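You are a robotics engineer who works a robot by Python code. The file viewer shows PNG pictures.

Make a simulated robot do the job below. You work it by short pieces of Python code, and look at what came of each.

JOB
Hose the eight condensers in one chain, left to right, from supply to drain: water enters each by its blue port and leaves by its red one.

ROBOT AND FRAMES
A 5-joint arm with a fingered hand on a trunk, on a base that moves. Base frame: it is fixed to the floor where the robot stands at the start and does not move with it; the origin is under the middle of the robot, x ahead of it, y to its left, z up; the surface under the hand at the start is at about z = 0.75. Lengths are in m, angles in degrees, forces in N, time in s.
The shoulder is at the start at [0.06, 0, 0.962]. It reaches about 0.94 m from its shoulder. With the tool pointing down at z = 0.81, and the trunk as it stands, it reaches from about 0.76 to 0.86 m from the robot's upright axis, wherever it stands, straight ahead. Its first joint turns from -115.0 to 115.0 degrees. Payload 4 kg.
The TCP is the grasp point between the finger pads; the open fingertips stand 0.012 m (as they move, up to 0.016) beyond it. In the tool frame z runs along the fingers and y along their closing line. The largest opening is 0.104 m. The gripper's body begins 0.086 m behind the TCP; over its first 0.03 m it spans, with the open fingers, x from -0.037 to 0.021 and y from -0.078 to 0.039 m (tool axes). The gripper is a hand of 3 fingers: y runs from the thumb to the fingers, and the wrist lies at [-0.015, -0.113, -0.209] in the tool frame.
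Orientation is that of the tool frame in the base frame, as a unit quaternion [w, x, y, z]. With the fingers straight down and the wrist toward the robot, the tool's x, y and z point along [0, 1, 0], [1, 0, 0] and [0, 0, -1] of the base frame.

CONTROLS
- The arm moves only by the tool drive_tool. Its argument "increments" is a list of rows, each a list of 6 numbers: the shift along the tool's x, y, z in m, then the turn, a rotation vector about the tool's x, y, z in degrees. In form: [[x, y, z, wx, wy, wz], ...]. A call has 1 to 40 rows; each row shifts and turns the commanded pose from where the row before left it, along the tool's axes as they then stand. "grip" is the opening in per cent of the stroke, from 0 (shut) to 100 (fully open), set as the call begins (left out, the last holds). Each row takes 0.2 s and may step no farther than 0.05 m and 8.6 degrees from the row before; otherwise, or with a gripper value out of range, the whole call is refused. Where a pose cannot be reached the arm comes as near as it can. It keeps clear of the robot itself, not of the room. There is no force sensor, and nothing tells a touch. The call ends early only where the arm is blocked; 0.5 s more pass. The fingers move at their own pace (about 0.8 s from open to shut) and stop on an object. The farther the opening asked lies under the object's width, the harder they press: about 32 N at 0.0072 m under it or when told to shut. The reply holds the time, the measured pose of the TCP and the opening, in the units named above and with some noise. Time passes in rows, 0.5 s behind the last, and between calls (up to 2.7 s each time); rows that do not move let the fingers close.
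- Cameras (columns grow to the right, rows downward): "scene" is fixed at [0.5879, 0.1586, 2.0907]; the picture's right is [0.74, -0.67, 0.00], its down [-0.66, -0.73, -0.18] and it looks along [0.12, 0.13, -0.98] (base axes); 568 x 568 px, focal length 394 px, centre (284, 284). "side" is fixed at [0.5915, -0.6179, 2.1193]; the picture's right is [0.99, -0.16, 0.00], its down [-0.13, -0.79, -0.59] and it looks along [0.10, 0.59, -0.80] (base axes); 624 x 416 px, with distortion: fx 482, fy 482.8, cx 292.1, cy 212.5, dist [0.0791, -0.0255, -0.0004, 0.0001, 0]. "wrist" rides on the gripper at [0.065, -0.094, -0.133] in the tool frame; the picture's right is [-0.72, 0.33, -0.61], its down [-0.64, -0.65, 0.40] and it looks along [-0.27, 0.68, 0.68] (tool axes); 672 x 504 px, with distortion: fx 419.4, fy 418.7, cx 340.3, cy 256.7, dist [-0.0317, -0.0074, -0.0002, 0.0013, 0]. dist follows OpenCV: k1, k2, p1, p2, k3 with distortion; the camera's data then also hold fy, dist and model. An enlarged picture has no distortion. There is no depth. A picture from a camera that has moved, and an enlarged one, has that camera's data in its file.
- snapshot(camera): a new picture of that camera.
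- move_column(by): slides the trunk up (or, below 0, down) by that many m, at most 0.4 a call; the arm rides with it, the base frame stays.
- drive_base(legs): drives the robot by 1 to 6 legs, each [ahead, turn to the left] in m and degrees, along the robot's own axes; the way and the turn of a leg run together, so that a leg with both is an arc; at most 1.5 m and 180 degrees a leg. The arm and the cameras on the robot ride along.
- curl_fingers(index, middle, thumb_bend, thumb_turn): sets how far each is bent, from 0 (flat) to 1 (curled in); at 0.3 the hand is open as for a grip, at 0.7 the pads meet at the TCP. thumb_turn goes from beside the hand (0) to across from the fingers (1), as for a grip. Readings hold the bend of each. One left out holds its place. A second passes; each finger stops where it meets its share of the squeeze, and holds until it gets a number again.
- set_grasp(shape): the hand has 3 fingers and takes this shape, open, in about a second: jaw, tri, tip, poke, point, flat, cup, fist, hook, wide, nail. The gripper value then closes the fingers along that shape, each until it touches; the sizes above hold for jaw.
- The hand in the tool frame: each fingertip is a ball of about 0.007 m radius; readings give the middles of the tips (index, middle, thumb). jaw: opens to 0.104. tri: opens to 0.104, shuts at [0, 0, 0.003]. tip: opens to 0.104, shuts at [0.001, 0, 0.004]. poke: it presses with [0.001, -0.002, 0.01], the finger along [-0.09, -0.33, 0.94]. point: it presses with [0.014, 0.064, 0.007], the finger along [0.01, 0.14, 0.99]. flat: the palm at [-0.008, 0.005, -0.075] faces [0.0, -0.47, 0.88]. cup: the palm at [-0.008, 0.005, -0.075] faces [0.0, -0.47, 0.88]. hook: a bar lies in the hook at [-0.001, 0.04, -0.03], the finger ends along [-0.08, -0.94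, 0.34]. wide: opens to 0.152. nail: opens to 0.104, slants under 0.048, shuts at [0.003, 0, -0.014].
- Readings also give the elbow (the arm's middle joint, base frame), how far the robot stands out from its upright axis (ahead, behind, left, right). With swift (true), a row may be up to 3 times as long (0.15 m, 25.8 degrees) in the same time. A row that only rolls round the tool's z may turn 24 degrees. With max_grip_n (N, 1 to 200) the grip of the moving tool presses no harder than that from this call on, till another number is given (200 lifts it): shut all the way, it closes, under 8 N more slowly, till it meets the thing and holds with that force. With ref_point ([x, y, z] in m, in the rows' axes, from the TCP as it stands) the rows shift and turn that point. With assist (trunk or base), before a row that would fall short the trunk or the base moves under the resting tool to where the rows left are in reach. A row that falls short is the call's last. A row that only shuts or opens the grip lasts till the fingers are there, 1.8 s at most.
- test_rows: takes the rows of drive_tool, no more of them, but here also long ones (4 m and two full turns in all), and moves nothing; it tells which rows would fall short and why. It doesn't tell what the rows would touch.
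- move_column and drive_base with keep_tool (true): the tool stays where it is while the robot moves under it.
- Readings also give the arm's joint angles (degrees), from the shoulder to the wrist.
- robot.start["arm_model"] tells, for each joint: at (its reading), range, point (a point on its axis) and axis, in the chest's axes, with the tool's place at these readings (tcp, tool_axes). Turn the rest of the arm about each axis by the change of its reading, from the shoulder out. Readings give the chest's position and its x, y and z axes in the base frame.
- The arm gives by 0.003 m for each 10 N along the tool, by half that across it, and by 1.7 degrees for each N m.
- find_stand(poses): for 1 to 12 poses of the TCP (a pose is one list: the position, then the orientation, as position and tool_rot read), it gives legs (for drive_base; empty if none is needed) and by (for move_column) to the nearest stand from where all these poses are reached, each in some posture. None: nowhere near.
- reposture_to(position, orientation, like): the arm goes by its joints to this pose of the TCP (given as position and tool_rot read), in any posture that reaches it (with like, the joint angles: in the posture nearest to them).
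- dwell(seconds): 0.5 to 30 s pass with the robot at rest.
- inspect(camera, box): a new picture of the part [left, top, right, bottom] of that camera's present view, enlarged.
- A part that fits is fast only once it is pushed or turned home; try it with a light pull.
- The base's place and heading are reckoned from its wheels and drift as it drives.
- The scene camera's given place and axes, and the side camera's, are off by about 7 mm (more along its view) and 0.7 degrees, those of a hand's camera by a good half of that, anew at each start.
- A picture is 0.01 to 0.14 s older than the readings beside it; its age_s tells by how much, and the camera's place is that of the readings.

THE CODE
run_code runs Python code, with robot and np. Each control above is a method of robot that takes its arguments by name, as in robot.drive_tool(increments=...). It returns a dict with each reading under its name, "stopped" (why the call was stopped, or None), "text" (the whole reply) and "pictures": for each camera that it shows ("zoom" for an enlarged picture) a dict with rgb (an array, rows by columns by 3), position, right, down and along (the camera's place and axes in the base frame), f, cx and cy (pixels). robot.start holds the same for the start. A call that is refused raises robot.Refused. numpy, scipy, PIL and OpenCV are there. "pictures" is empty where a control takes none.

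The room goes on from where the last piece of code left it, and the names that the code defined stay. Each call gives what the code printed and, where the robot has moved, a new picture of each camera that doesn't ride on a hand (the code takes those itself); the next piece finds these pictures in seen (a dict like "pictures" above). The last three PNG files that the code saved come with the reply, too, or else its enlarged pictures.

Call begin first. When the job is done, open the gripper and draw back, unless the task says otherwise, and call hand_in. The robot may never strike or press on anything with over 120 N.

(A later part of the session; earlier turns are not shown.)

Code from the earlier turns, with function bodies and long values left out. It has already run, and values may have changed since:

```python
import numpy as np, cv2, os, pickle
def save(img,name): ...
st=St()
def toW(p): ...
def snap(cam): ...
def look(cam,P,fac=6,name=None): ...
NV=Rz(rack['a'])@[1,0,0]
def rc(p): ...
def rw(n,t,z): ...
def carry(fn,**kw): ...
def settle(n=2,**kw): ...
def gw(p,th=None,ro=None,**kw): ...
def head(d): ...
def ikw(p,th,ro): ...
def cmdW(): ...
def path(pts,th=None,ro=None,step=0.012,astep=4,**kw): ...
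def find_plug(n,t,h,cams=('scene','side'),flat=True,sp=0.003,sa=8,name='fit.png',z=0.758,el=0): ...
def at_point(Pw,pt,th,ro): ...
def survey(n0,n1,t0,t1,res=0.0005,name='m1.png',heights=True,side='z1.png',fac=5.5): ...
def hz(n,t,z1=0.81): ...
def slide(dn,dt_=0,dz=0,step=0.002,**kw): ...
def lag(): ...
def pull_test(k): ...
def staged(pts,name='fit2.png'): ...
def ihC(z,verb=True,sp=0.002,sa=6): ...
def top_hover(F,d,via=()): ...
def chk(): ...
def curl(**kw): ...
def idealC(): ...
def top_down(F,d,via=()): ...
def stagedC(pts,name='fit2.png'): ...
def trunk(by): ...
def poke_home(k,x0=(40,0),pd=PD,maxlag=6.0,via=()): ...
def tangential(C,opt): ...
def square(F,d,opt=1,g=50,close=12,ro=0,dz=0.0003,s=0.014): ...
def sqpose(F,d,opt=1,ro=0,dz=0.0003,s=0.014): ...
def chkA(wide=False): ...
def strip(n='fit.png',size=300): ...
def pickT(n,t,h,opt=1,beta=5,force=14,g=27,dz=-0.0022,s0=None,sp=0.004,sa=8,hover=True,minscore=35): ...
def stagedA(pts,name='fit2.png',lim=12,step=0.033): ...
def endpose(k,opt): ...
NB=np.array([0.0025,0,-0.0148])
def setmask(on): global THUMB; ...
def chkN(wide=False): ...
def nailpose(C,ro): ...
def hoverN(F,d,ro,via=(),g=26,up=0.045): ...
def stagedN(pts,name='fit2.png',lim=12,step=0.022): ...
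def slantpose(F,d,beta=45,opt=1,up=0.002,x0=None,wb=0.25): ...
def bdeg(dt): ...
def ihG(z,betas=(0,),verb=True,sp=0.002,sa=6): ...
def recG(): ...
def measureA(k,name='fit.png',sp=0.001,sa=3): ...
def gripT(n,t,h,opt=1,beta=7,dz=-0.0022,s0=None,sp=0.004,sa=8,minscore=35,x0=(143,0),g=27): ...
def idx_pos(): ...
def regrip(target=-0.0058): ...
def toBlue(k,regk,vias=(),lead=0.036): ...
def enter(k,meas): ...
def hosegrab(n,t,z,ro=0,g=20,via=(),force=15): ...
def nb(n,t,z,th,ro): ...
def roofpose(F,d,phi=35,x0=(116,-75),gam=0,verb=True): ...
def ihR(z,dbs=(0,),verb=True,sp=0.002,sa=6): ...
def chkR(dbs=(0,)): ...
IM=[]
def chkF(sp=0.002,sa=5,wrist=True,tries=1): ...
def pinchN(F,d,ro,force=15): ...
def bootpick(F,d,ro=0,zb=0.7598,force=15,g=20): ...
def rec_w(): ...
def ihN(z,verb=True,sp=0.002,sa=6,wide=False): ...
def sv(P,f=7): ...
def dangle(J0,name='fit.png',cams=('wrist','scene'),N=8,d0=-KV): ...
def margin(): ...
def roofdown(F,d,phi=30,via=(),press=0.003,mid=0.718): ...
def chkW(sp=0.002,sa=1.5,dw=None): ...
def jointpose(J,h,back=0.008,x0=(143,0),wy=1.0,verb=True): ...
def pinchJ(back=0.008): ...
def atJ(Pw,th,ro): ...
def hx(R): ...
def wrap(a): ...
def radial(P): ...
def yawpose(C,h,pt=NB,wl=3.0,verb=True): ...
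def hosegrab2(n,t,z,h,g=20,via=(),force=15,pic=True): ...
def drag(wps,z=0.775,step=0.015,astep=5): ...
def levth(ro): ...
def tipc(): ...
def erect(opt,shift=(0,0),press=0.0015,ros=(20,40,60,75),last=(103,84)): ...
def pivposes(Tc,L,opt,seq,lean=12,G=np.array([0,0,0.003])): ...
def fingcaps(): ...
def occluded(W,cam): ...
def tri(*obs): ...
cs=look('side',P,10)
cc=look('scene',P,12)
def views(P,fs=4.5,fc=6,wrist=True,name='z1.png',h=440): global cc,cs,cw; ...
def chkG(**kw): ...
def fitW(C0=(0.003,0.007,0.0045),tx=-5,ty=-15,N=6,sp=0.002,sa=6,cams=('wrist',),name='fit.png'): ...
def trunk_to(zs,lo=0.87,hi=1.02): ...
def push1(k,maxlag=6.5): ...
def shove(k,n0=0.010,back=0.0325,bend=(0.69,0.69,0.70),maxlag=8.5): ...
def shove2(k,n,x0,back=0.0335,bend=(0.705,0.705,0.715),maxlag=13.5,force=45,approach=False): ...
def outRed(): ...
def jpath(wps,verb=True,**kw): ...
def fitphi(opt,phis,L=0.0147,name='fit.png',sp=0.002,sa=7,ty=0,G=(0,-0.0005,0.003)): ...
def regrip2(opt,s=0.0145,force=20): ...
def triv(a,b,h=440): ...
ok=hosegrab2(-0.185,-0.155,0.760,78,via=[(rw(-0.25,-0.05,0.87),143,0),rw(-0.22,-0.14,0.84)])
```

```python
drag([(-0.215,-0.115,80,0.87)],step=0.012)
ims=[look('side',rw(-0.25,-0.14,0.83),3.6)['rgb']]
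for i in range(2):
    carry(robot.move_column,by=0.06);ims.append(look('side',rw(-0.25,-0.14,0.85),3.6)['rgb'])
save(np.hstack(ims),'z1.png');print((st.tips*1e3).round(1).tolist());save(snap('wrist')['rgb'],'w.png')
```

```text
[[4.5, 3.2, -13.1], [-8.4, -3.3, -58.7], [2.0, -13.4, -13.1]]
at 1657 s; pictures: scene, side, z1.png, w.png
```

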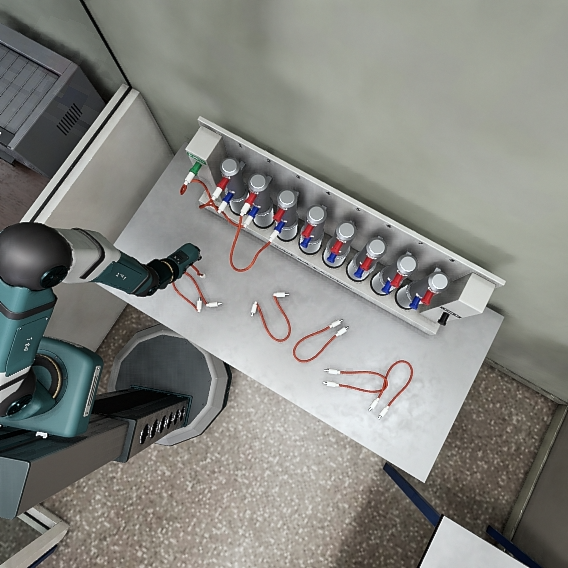

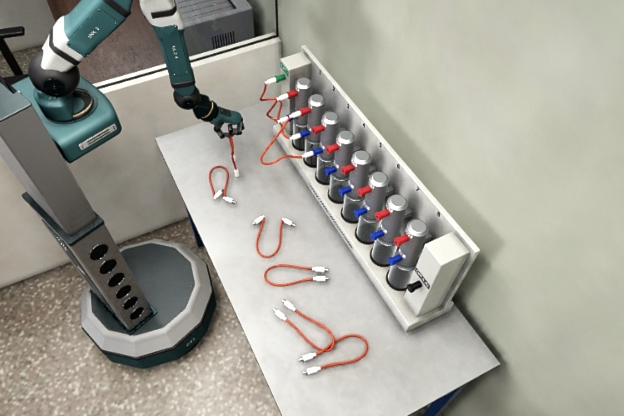

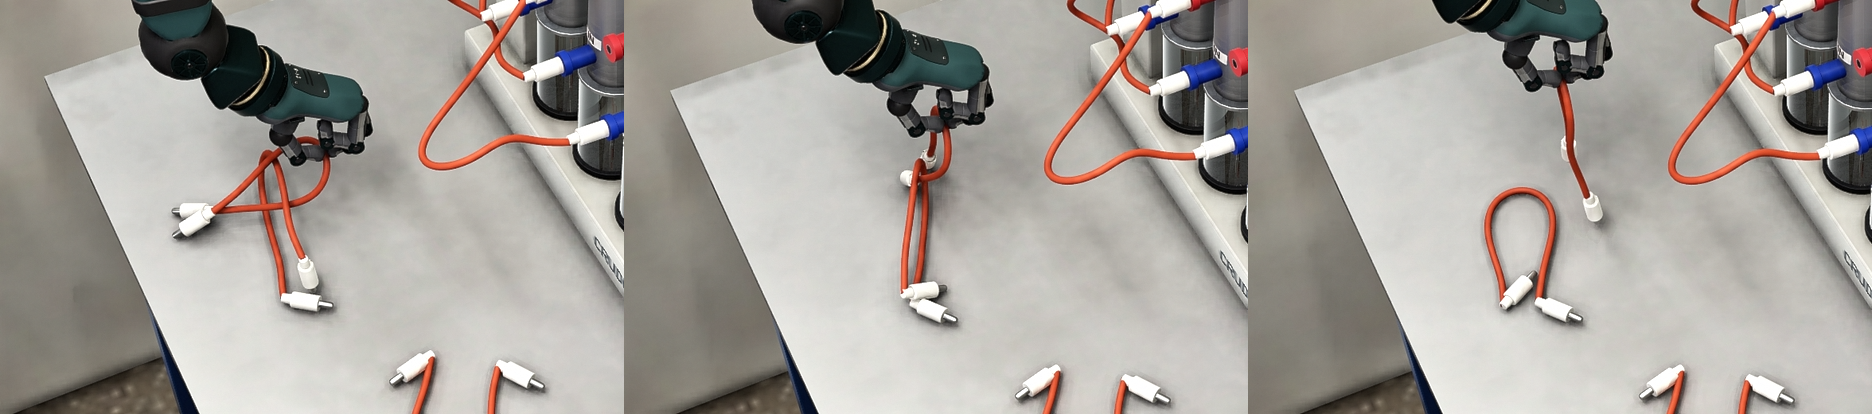

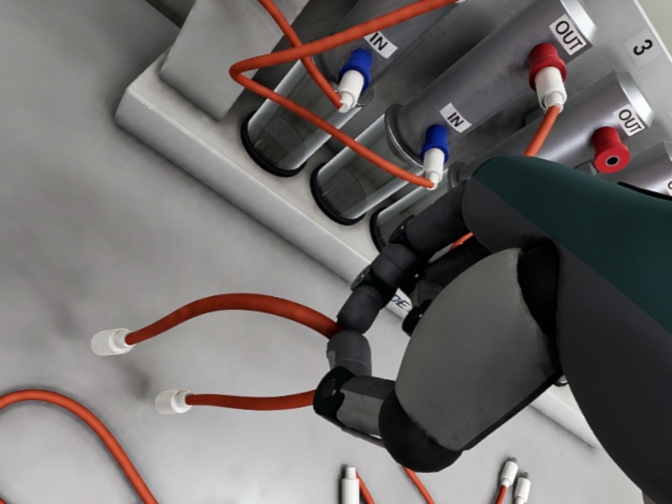

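```python
p,R=cmdW();print(rc(p+R@NB),st.c[2])
drag([(-0.21,-0.08,55,0.99),(-0.20,-0.04,30,0.99),(-0.195,-0.02,12,0.99)],step=0.015,astep=5);settle(4)
ims=[look('side',rw(-0.22,0.03,0.85),3.6)['rgb']]
drag([(-0.195,-0.005,12,0.96),(-0.2,0.045,14,0.935),(-0.205,0.11,18,0.88)],step=0.012)
ims.append(look('side',rw(-0.22,0.03,0.85),3.6)['rgb'])
drag([(-0.21,0.16,22,0.81),(-0.215,0.185,24,0.772)],step=0.012)
ims.append(look('side',rw(-0.22,0.03,0.85),3.6)['rgb']);save(np.hstack(ims),'z1.png');print((st.tips*1e3).round(1).tolist())
```

```text
[-0.2152 -0.1152  0.9915] 1.3197
[[5.2, 1.6, -13.1], [-8.4, -3.3, -58.7], [2.0, -13.4, -13.1]]
at 1669 s; pictures: scene, side, z1.png
```

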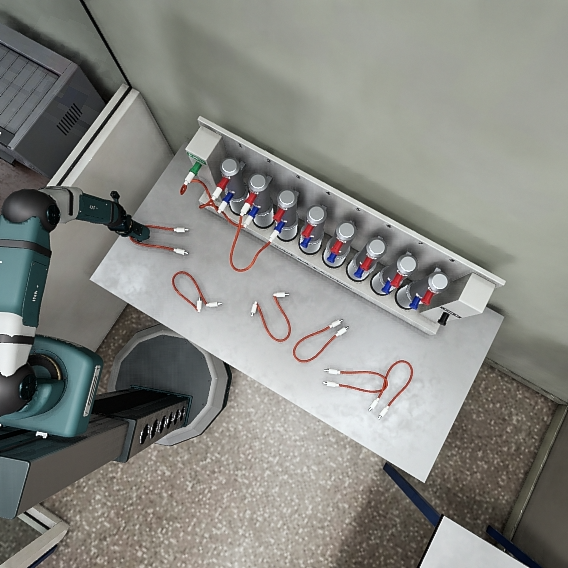

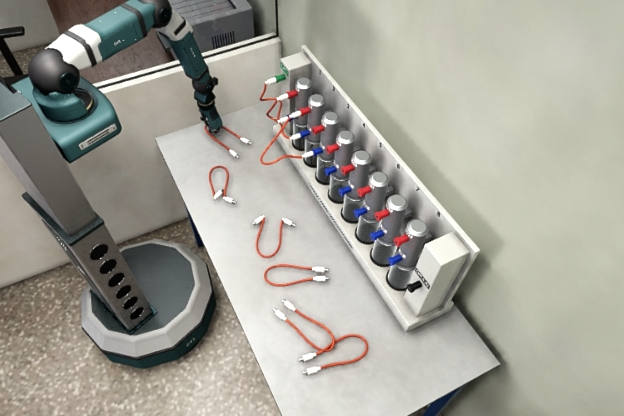

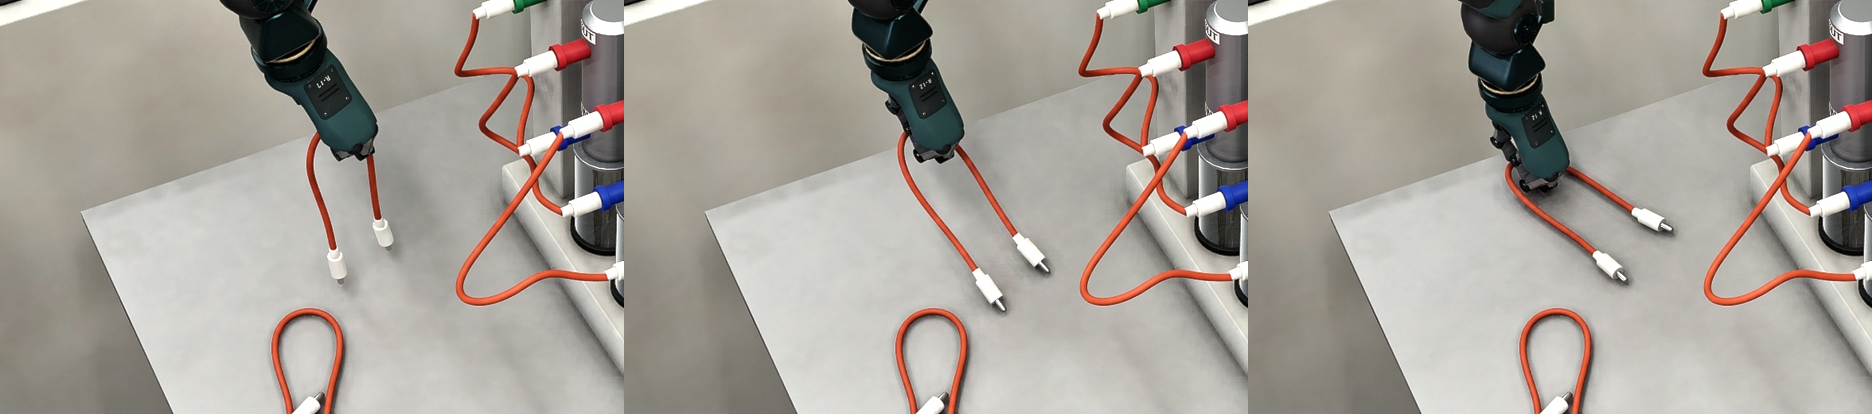

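```python
slide(0,0,-0.004);settle(3,grip=25);slide(0,0,0.06,step=0.015)
path([(rw(-0.25,0.0,0.92),150,30),(rw(-0.28,-0.38,0.95),143,0)],step=0.035,astep=7)
survey(-0.40,-0.07,-0.25,0.23,res=0.00045,name='m1.png',side=None)
```

```text
at 1678 s; pictures: scene, side, m1.png
```

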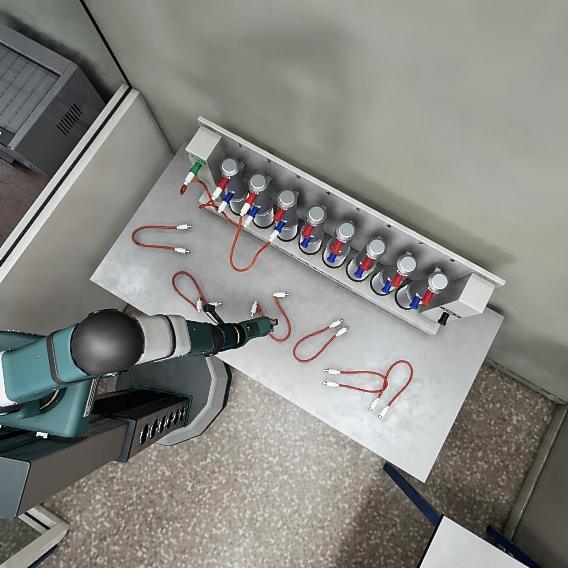

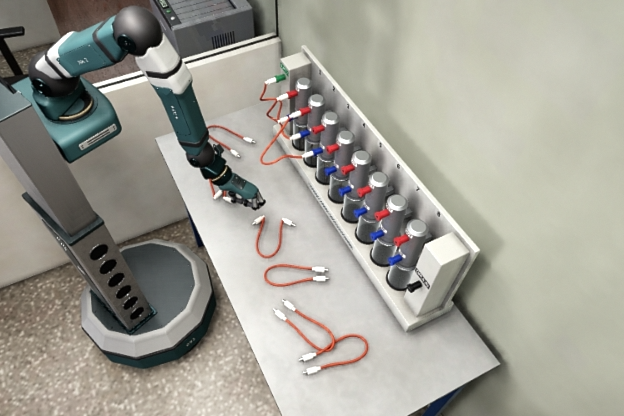

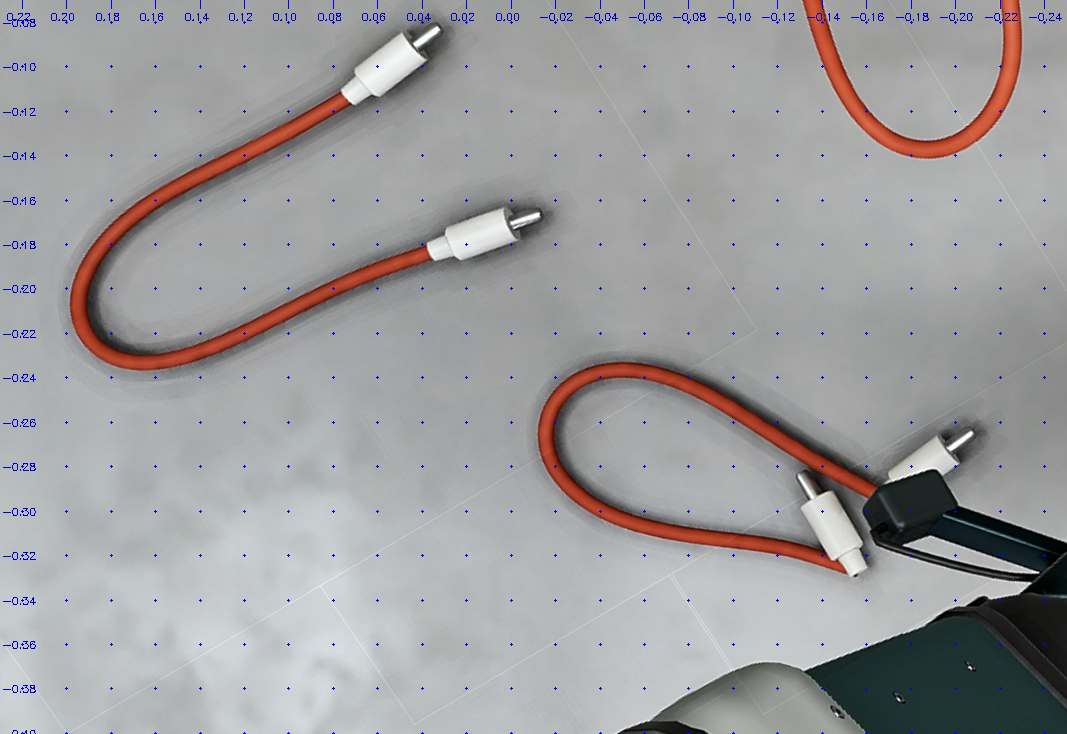

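```python
st.occ=False
gripT2(-0.171,-0.001,-72,opt=-1,beta=1,s0=-0.0175,via=[(rw(-0.24,-0.1,0.90),143,0)],force=12)
st.occ=True;setmask(False);IM.clear();fitphi(-1,[0,3],L=0.0175,sa=4,name=None)
def rearpress(opt,ros=(15,30,45,57,66),force=7,press=0.0008):
    p,R=cmdW();G=np.array([0,0,0.003]);G0=p+R@G;low=np.array([0.0058,0.012,0.004]) if opt<0 else np.array([-0.011,0.012,0.004]);pts=[]
    for r in ros:
        th,ro=levth(r),opt*r;q=at_point(G0,G,th,ro);Rq=ikw(q,th,ro)[0]
        q[2]+=0.757-press-min((q+Rq@low)[2],(q+Rq@np.array([0,-0.012,0.0025]))[2]);pts.append((q,th,ro))
    m0=st.margin;st.margin=-0.003
    try: path(pts,step=0.008,astep=5.5,max_grip_n=force)
    finally: st.margin=m0
    print('worst',st.worst,'x el %.0f'%np.degrees(np.arcsin(cmdW()[1][2,0])))
rearpress(-1)
fitphi(-1,[20,32,45],L=0.0175,name=None);save(np.vstack(IM),'fit.png')
```

```text
wrist score 104 off 0.1 mm depth -0.7 mm, in-view angle 0.0
plug [-0.1701 -0.0022  0.7581] (np.float64(-70.8), np.float64(0.2))
pick th 143 ro -2 psi 12 open 27
lag 0.3 -0.3 [1.2 1.  2.2]
  wide score 53 C [-3.4 -1.9  2.9] beta -2.4 psi 6.7
      gap 0.0149 [[6.5, 10.2, 3.4], [-11.4, 14.1, 3.1], [0.3, -14.6, 2.9]]
t 1686.4 score 142 phi 2.3 ytilt 9.6 C [-1.8 -2.9  3.7] tip [-0.1693 -0.0122  0.7577] [-73.4  -1.7] lag [1.2 1.  2.2]
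    inside -0.4 mm, to index 14.4 middle 15.2 thumb 11.1, middle ahead 17.3, pinch behind face 21.1
worst (0.015, 'hand[10, -26, -18]', 'table') x el -53
t 1689.8 score 131 phi 48.5 ytilt 1.4 C [-0.2 -0.6  7.4] tip [-0.1488 -0.0011  0.7619] [-30.7   5. ] lag [1.5 0.5 0.9]
    inside -0.8 mm, to index 11.8 middle 16.5 thumb 13.9, middle ahead 9.1, pinch behind face 21.4
at 1690 s; pictures: scene, side, fit.png
```

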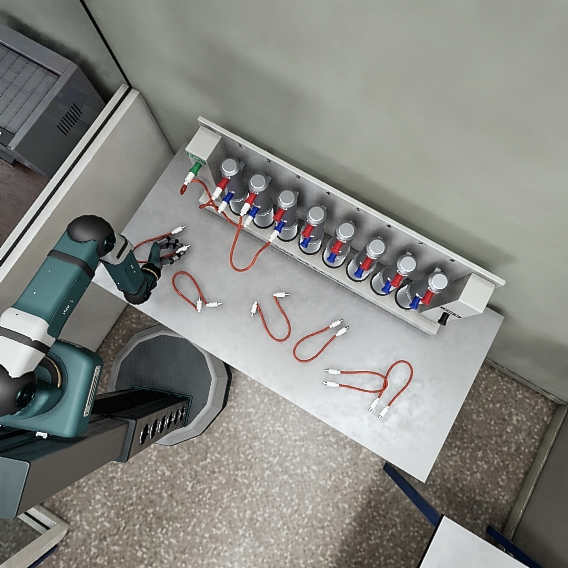

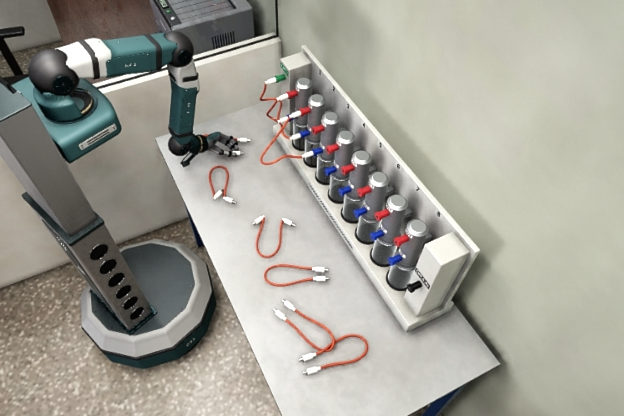

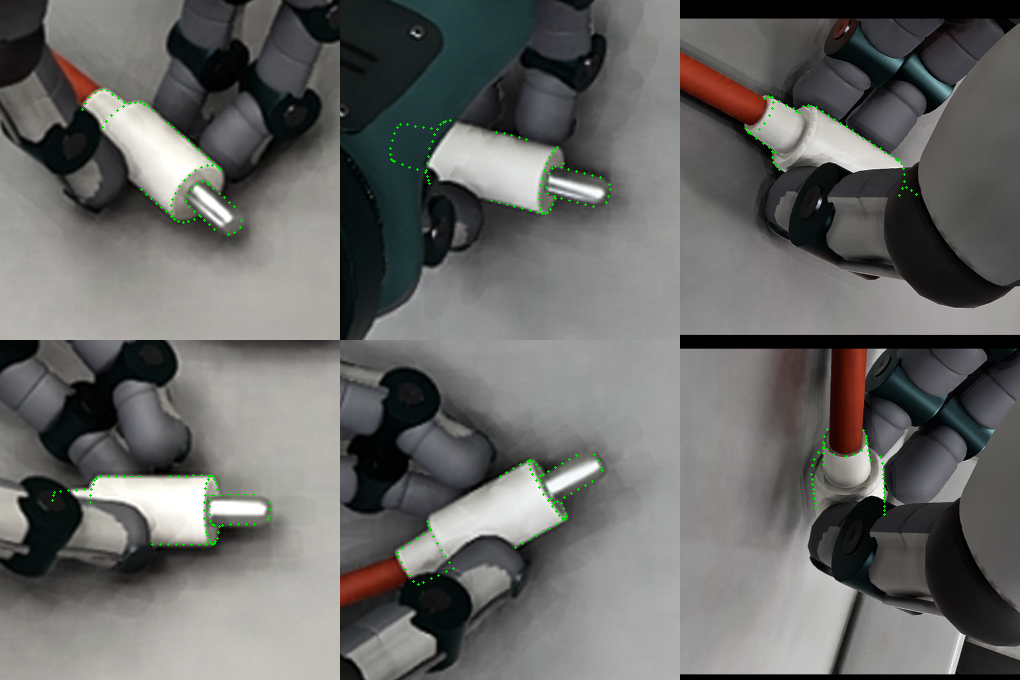

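```python
rearpress(-1,ros=(55,40,20,2),force=4,press=0)
settle(2,grip=27);slide(0,0,0.03,step=0.01)
st.occ=False
gripT2(-0.170,-0.002,-75,opt=-1,beta=1,s0=-0.0155,force=30,sp=0.005,sa=12,dz=-0.0028)
st.occ=True;setmask(False);IM.clear();fitphi(-1,[0,3],L=0.0155,sa=4,name=None)
rearpress(-1,ros=(15,30,40),force=30,press=0.001)
fitphi(-1,[8,16,25],L=0.0155,name=None);save(np.vstack(IM),'fit.png')
```

```text
worst (0.0166, 'hand[10, -28, -18]', 'table') x el -1
  wrist score 106 off 0.2 mm depth -1.2 mm, in-view angle 0.0
plug [-0.1655 -0.0019  0.7582] (np.float64(-61.9), np.float64(0.2))
pick th 143 ro -2 psi 21 open 31
lag -1.8 -0.6 [1.1 1.9 1.9]
  wide score 59 C [ 0.5 -1.8  3.2] beta -2.2 psi 3.2
      gap 0.0123 [[5.5, 9.6, 3.1], [-11.6, 11.9, 4.2], [-0.3, -14.1, 1.8]]
t 1706.2 score 108 phi 2.4 ytilt 6.8 C [ 1.9 -2.   3.5] tip [-0.1672 -0.0103  0.7569] [-76.5  -1.7] lag [1.1 1.9 1.9]
    inside 1.0 mm, to index 11.9 middle 12.2 thumb 12.4, middle ahead 15.8, pinch behind face 16.8
worst (0.0211, 'hand[6, -32, -14]', 'table') x el -27
t 1708.6 score 120 phi 13.6 ytilt 3.4 C [ 2.6 -2.5  2.1] tip [-0.156  -0.0051  0.7662] [-47.  13.] lag [2.3 1.5 1.1]
    inside -0.2 mm, to index 12.2 middle 13.0 thumb 12.8, middle ahead 14.4, pinch behind face 16.6
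at 1709 s; pictures: scene, side, fit.png
```

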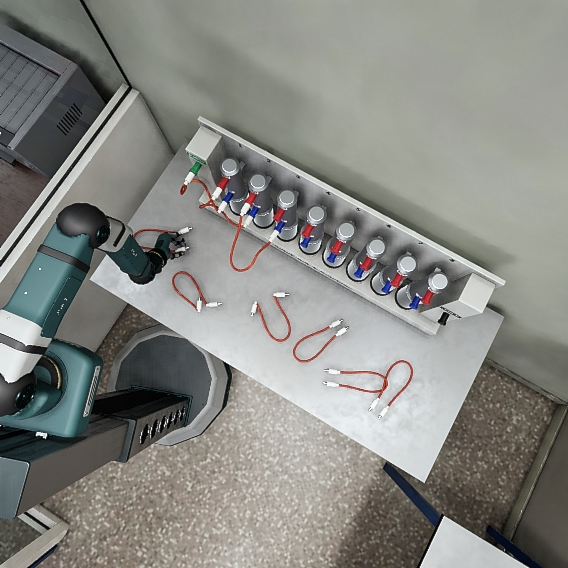

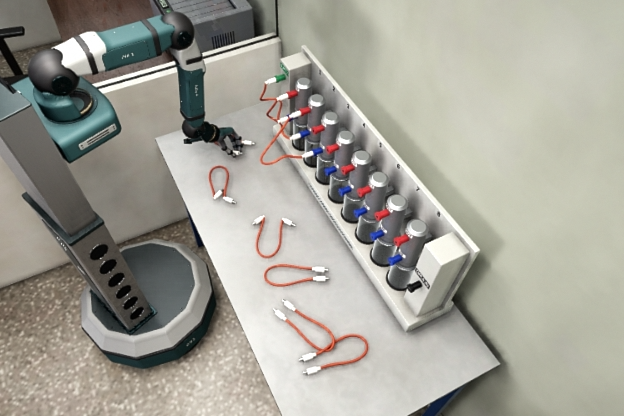

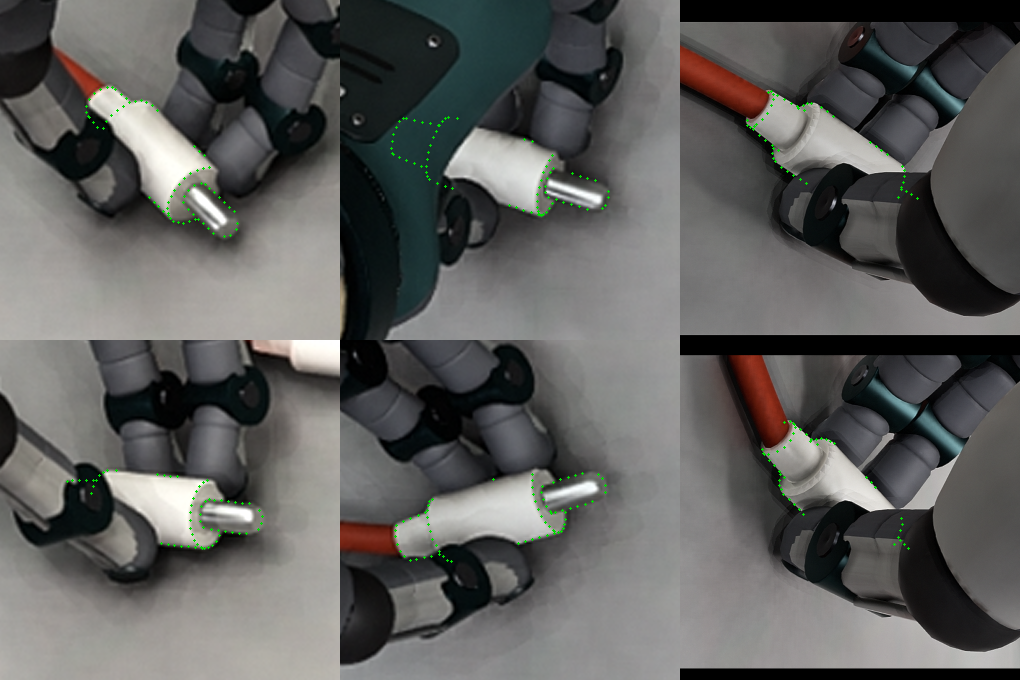

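```python
IM.clear()
rearpress(-1,ros=(50,58),force=30,press=0.0015)
fitphi(-1,[22,32],L=0.0145,name=None)
rearpress(-1,ros=(64,69),force=30,press=0.0015)
fitphi(-1,[st.phi+5,st.phi+12],L=0.0145,name=None);save(np.vstack(IM),'fit.png');print((st.tips*1e3).round(1).tolist())
```

```text
worst (0.0174, 'hand[6, -32, -14]', 'table') x el -44
t 1710.8 score 101 phi 38.5 ytilt 1.0 C [ 2.4 -1.   2.7] tip [-0.1521 -0.0022  0.7618] [-36.1   5.3] lag [1.5 1.7 0.9]
    inside -0.1 mm, to index 9.5 middle 13.0 thumb 11.9, middle ahead 11.7, pinch behind face 16.2
worst (0.0129, 'hand[10, -26, -18]', 'table') x el -57
t 1714.1 score 133 phi 57.5 ytilt -5.9 C [ 2.7 -3.3  4.2] tip [-0.1527 -0.006   0.7587] [-36.8  -0.1] lag [0.7 1.  1. ]
    inside 0.4 mm, to index 12.0 middle 16.4 thumb 12.4, middle ahead 6.8, pinch behind face 17.9
[[6.7, 8.7, 3.3], [-10.7, 7.3, 2.8], [1.3, -15.5, 2.3]]
at 1714 s; pictures: scene, side, fit.png
```

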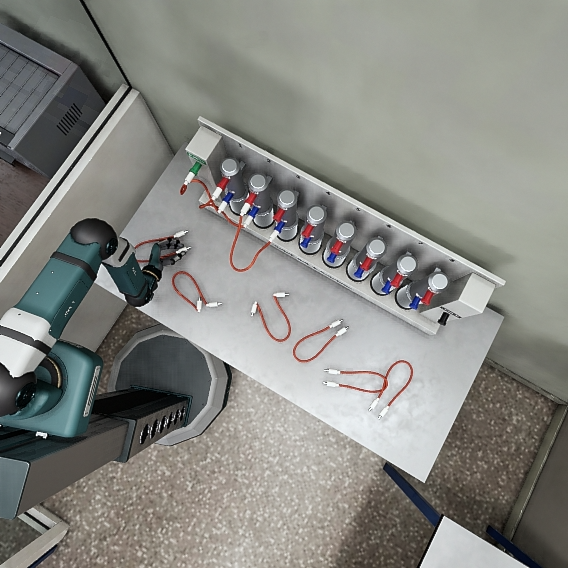

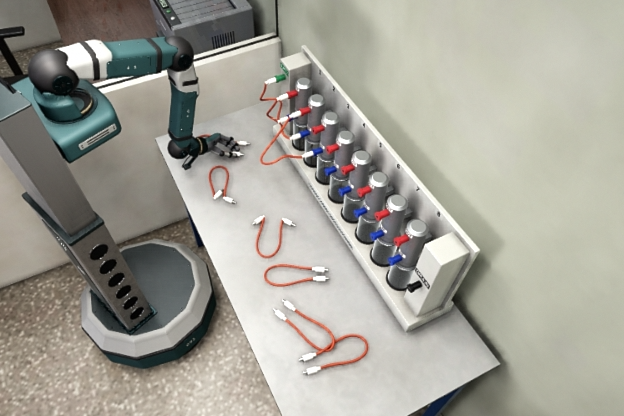

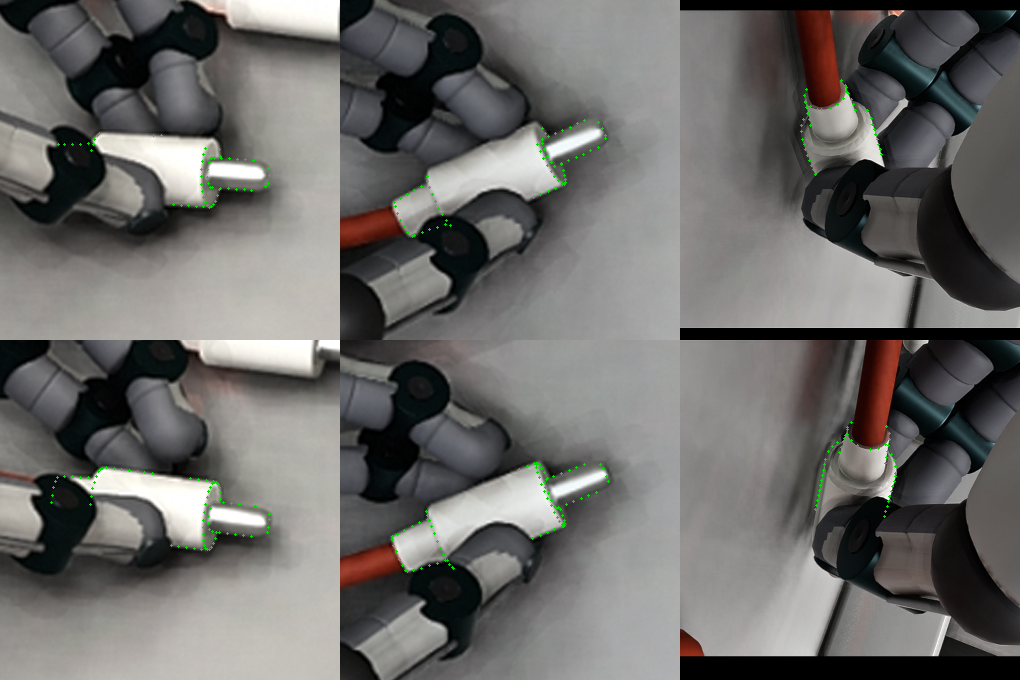

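```python
def tipz(): p,R=cmdW();return ((p+st.tips@R.T)[:,2]-0.75)*1e3+lag()[0][2]
IM.clear();slide(0,0,0.0008,max_grip_n=20)
curl(thumb_bend=0.61,middle=0.66,thumb_turn=0.955);print(tipz())
curl(index=0.675)
curl(thumb_bend=0.71);print(tipz())
fitphi(-1,[55,60],L=0.017,name=None,ty=-4)
settle(8)
fitphi(-1,[55,62],L=0.017,name=None,ty=-4);print(tipz(),(st.tips*1e3).round(1).tolist());save(np.vstack(IM),'fit.png')
```

```text
curl {'thumb_bend': 0.61, 'middle': 0.66, 'thumb_turn': 0.955} [0.7, 0.66, 0.56, 0.98] [[5.6, 7.9, 3.8], [-11.0, 12.8, 4.2], [5.8, -25.4, 2.7]] gap 0.0178 None
[ 7.4812 21.2434  7.9492]
   curl {'index': 0.675} [0.68, 0.66, 0.57, 0.97] [[6.5, 11.1, 3.0], [-11.0, 12.8, 4.2], [6.0, -23.7, 3.7]] gap 0.0204 None
   curl {'thumb_bend': 0.71} [0.67, 0.66, 0.68, 0.97] [[5.5, 10.7, 4.7], [-11.0, 12.8, 4.2], [5.0, -21.3, 5.0]] gap 0.0172 None
[ 7.7768 21.9434  8.0784]
t 1718.4 score 171 phi 57.6 ytilt -13.1 C [ 4.1 -5.4  6. ] tip [-0.1551 -0.012   0.7577] [-44.   -0.2] lag [ 1.  -1.   1.6]
    inside 0.4 mm, to index 15.2 middle 23.6 thumb 15.8, middle ahead 3.8, pinch behind face 17.6
t 1720.1 score 170 phi 57.9 ytilt -12.6 C [ 3.4 -5.1  6. ] tip [-0.1549 -0.0121  0.7578] [-43.6  -0.5] lag [ 0.4 -1.5  1.2]
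    inside 1.6 mm, to index 14.6 middle 23.0 thumb 16.2, middle ahead 4.1, pinch behind face 18.0
[ 6.2048 21.5434  7.6784] [[6.7, 10.3, 5.0], [-11.0, 12.8, 4.2], [5.0, -21.3, 5.0]]
at 1720 s; pictures: scene, side, fit.png
```

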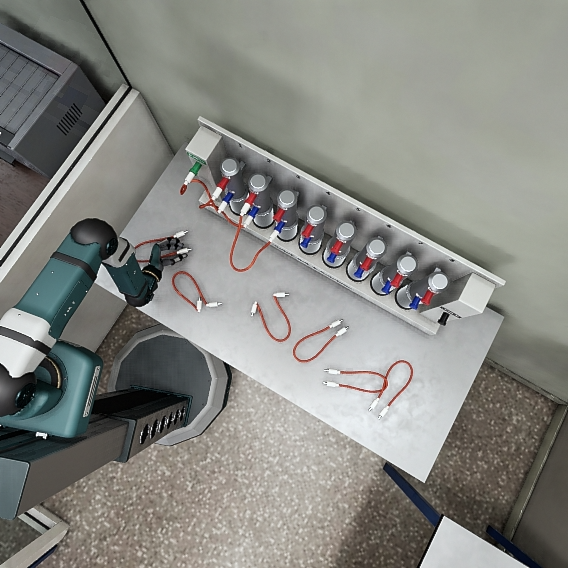

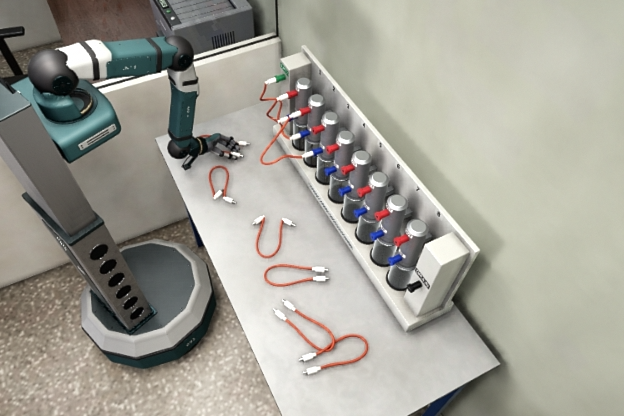

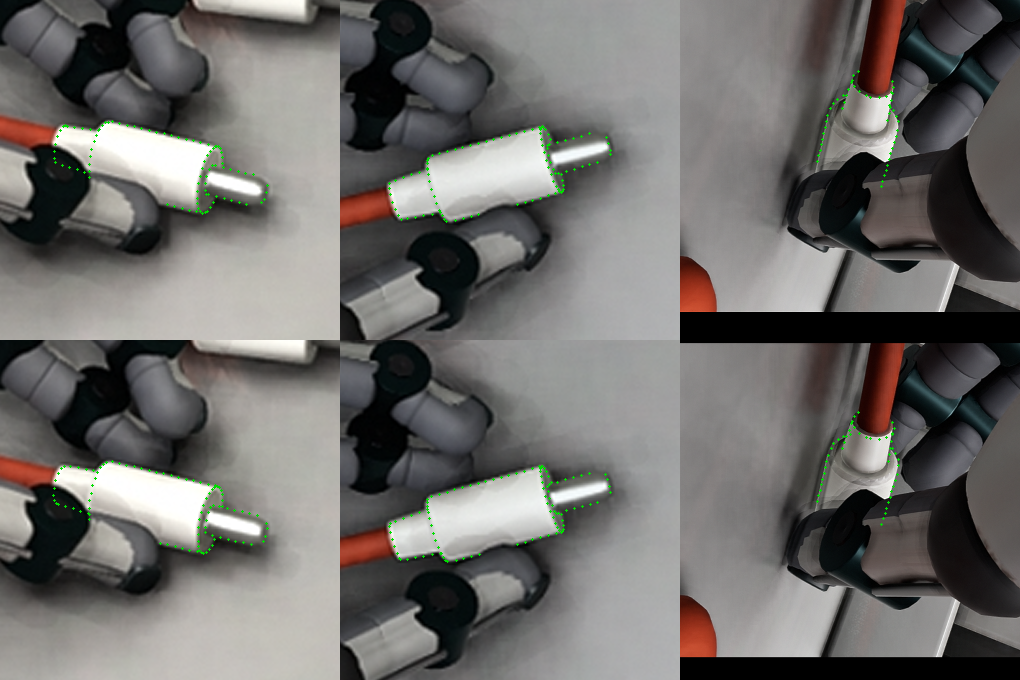

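```python
curl(index=0.58,middle=0.58,thumb_bend=0.55,thumb_turn=1.0);slide(0,0,0.04,step=0.01)
gw(toW(st.cp)+[0,0,0.03],143,0,astep=7,verb=False)
st.occ=False
F,d=find_plug(-0.163,-0.005,-44,('scene','side'),sp=0.004,sa=10);n_,t_,_=rc(F)
gripT2(n_,t_,head(d)[0],opt=-1,beta=2,s0=-0.0170,force=28,dz=-0.0028)
st.occ=True;setmask(False);IM.clear();fitphi(-1,[0,3],L=0.017,sa=4)
```

```text
curl {'index': 0.58, 'middle': 0.58, 'thumb_bend': 0.55, 'thumb_turn': 1.0} [0.59, 0.57, 0.47, 1.0] [[6.3, 21.4, 3.9], [-11.1, 24.7, 4.1], [-0.7, -37.0, 3.9]] gap 0.045 None
  scene score 92 off 0.4 mm depth 9.8 mm, in-view angle -0.3
  side score 82 off 0.3 mm depth 4.6 mm, in-view angle 0.3
plug [-0.1632 -0.0045  0.7578] (np.float64(-44.0), np.float64(-0.4))
  wrist score 107 off 0.2 mm depth -1.3 mm, in-view angle 0.0
plug [-0.163  -0.0065  0.7582] (np.float64(-44.5), np.float64(0.2))
pick th 143 ro -3 psi 38 open 38
lag -0.8 0.5 [2.  2.  2.7]
  wide score 58 C [6.  0.9 3.3] beta -0.5 psi 13.3
      gap 0.0134 [[6.7, 13.1, 3.0], [-10.9, 13.8, 3.8], [1.3, -9.7, 2.1]]
t 1733.6 score 29 phi 5.4 ytilt 6.2 C [-2.7  1.9  2.2] tip [-0.1643 -0.0207  0.758 ] [-76.4  -3.5] lag [2.  2.  2.7]
    inside 0.9 mm, to index 12.3 middle 11.0 thumb 11.1, middle ahead 16.2, pinch behind face 22.6
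at 1736 s; pictures: scene, side, fit.png
```

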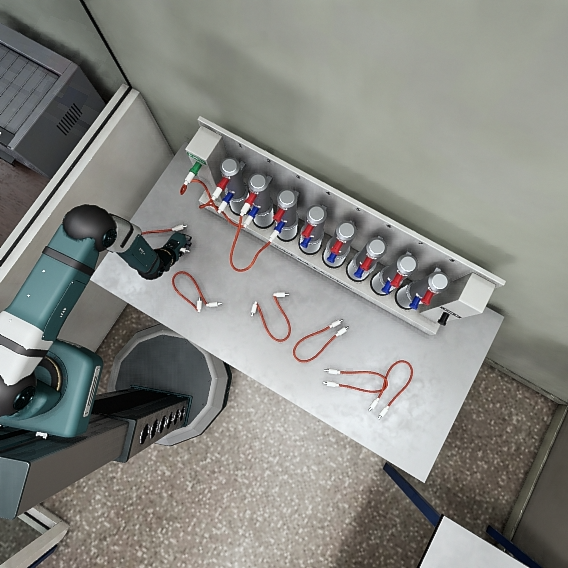

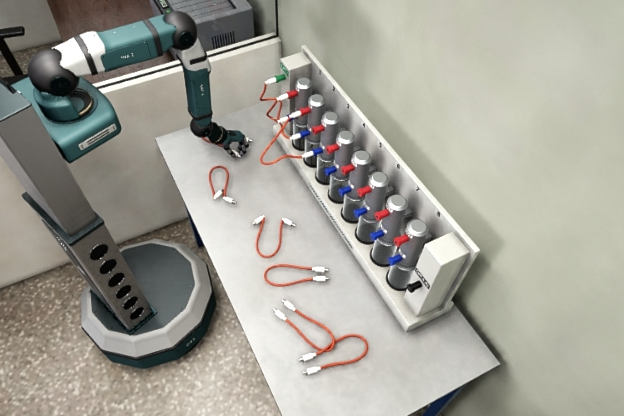

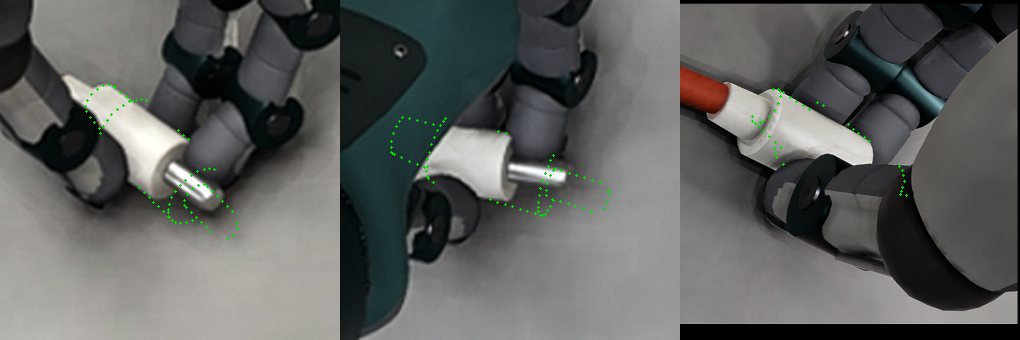

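```python
def fitT(opt,name=None):
    G=np.array([0,-0.0005,0.003]);L=(st.Ft-G)@st.dt;ty=np.degrees(np.arcsin(st.dt[1]));st.occ=True;setmask(False)
    fitphi(opt,[0,3],L=L,sa=5,name=name,ty=ty);return (st.Ft-G)@st.dt
def pickT(n,t,h,opt,s=0.017,via=(),tries=3,held=False,**kw):
    for i in range(tries):
        if held: settle(2,grip=30);slide(0,0,0.03,step=0.01)
        st.occ=False;gripT2(n,t,h,opt=opt,beta=2 if opt<0 else 1,s0=-s,force=28,dz=-0.0026,via=via if i==0 else (),**kw);IM.clear()
        L=fitT(opt,'fit.png');held=True
        if st.sw>70 and abs(L-s)<0.0026 and abs(st.dt[1])<0.16: return True
        n,t,_=rc(st.F);h=head(st.d)[0];print('again: L %.1f'%(L*1e3))
    return False
print(pickT(-0.163,-0.008,-70,-1,held=True,sp=0.005,sa=10))
```

```text
wrist score 100 off 0.1 mm depth -0.8 mm, in-view angle 0.0
plug [-0.1659  0.0016  0.7582] (np.float64(-61.3), np.float64(0.2))
pick th 143 ro -3 psi 20 open 30
lag 1.2 0.8 [0.8 0.2 2.3]
  wide score 52 C [-3.2 -0.5  2.5] beta -2.1 psi 1.1
      gap 0.0146 [[5.9, 11.7, 3.5], [-10.9, 13.2, 2.9], [-0.1, -12.8, 1.2]]
t 1744.9 score 119 phi 3.3 ytilt 6.4 C [-1.6  0.   2.4] tip [-0.1658 -0.0103  0.7575] [-74.8  -1.5] lag [0.8 0.2 2.3]
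    inside 0.2 mm, to index 12.5 middle 12.1 thumb 12.6, middle ahead 15.3, pinch behind face 20.5
True
at 1746 s; pictures: scene, side, fit.png
```

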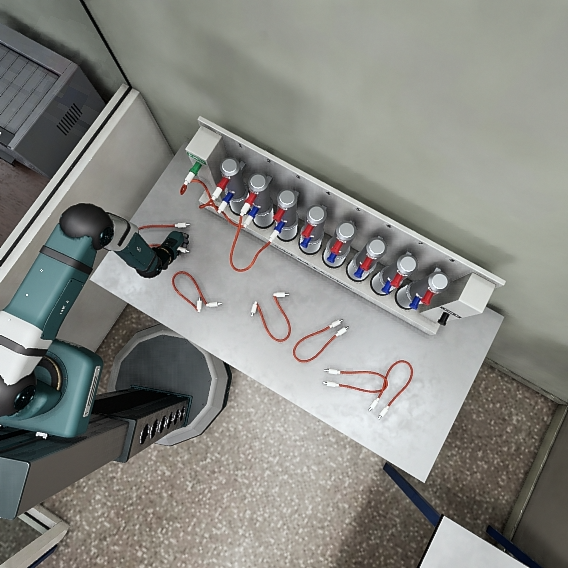

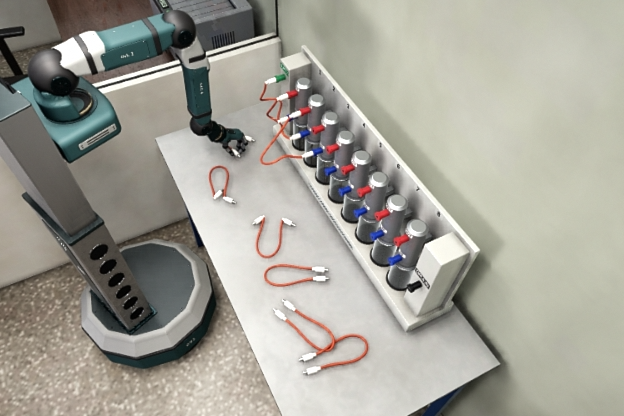

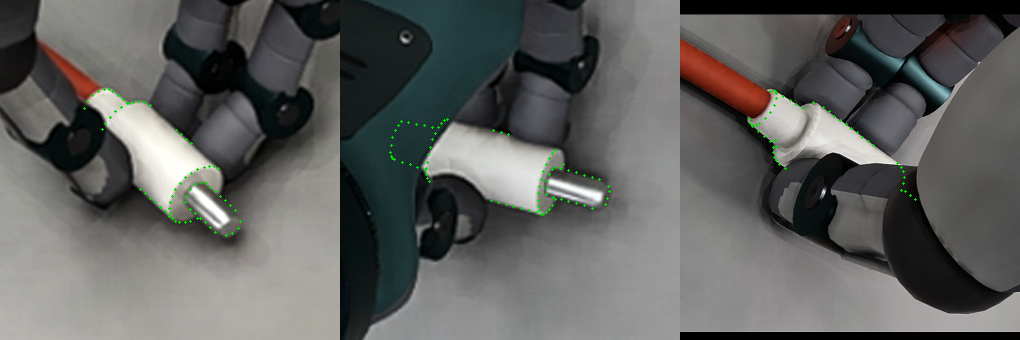

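```python
def steep(P,opt):
    for th in np.arange(103 if opt<0 else 110,118,1.0):
        ro=-opt*(84 if opt<0 else 78);q=ikw(P,th,ro)[1]
        if q[5]>-111.5 and q[3]<145: return float(th),abs(ro)
    raise ValueError('no steep pose')
def lean_in(opt,leans,feed=0.0007,force=6,seq=None):
    p,R=cmdW();G=np.array([0,0,0.003]);Tc=p+R@tipc();L=(tipc()-G)@st.dt;pts=[];seq=seq or [(st.cth,st.cro)]*len(leans)
    for i,(ln,(th,ro)) in enumerate(zip(leans,seq)):
        o,d=pivposes(Tc-[0,0,feed*(i+1)],L,opt,[(th,ro,ln)]);pts+=o
    path(pts,step=0.004,astep=4,max_grip_n=force);print('worst',st.worst,'planned phi %.0f'%np.degrees(np.arctan2(d[2],opt*d[0])))
    return np.degrees(np.arctan2(d[2],opt*d[0])),L-0.0105-feed*len(leans)*0.7
last=steep(rw(-0.185,0.02,0.778),-1);print(last);IM.clear()
erect(-1,shift=(-0.005,0.01),press=0.0015,ros=(25,50,70),last=last)
ph,L=lean_in(-1,[-8,0,8,16])
fitphi(-1,[ph,ph-12,ph-24],L=L,ty=3);save(look('side',toW(st.cp)+[0,0,0.04],3.5)['rgb'],'z1.png')
```

```text
(103.0, 84)
lag [ 0.5  0.8 -0.5] [2.1 0.2 1.7]
worst (0.012, 'hand[-46, -52, -116]', 'table') planned phi 30
t 1752.8 score 10 phi 25.0 ytilt -3.3 C [-0.6  4.3  0.7] tip [-0.183   0.0156  0.7501] [ 70.2 -77.3] lag [ 1.3 -0.9  0.1]
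    inside 4.5 mm, to index 8.4 middle 8.6 thumb 16.7, middle ahead 12.7, pinch behind face 17.7
at 1754 s; pictures: scene, side, fit.png, z1.png
```

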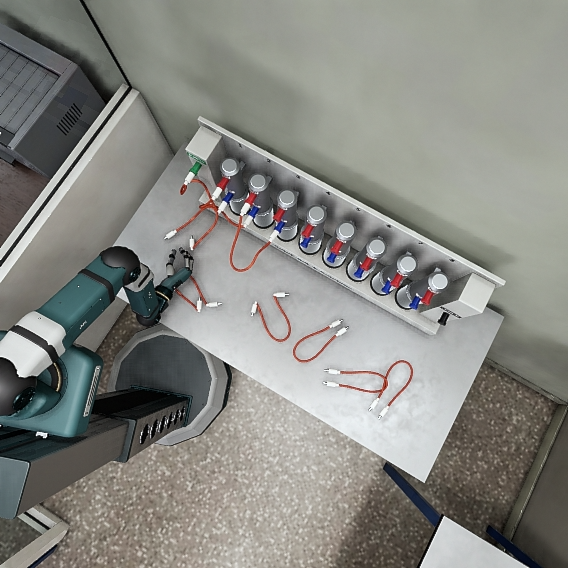

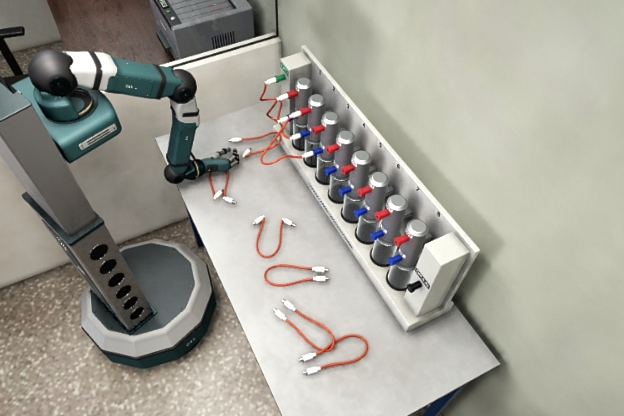

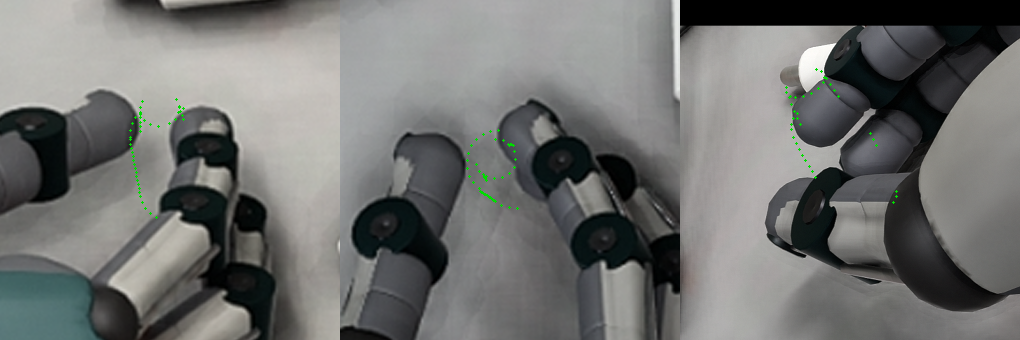

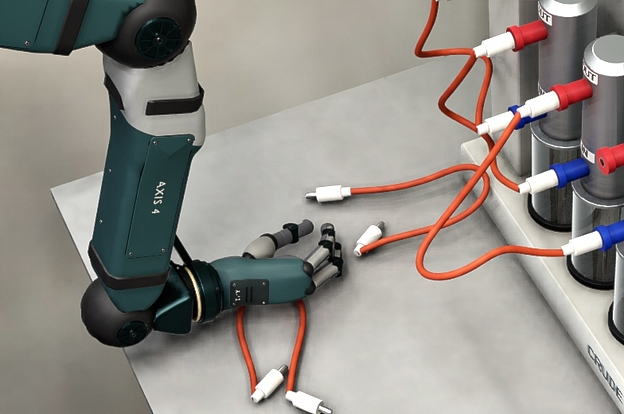

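```python
p0=toW(st.cp);st.occ=False
path([p0+[0,0,0.05],(p0+[0,0,0.09]-0.04*NV,130,45),(rw(-0.28,-0.15,0.90),143,0),rw(-0.30,-0.45,0.95)],step=0.025,astep=7,grip=30)
survey(-0.40,0.06,-0.25,0.23,res=0.0005,name='m1.png',side=None)
views(rw(-0.08,0.0,0.8),wrist=False)
```

```text
at 1761 s; pictures: scene, side, m1.png, z1.png
```

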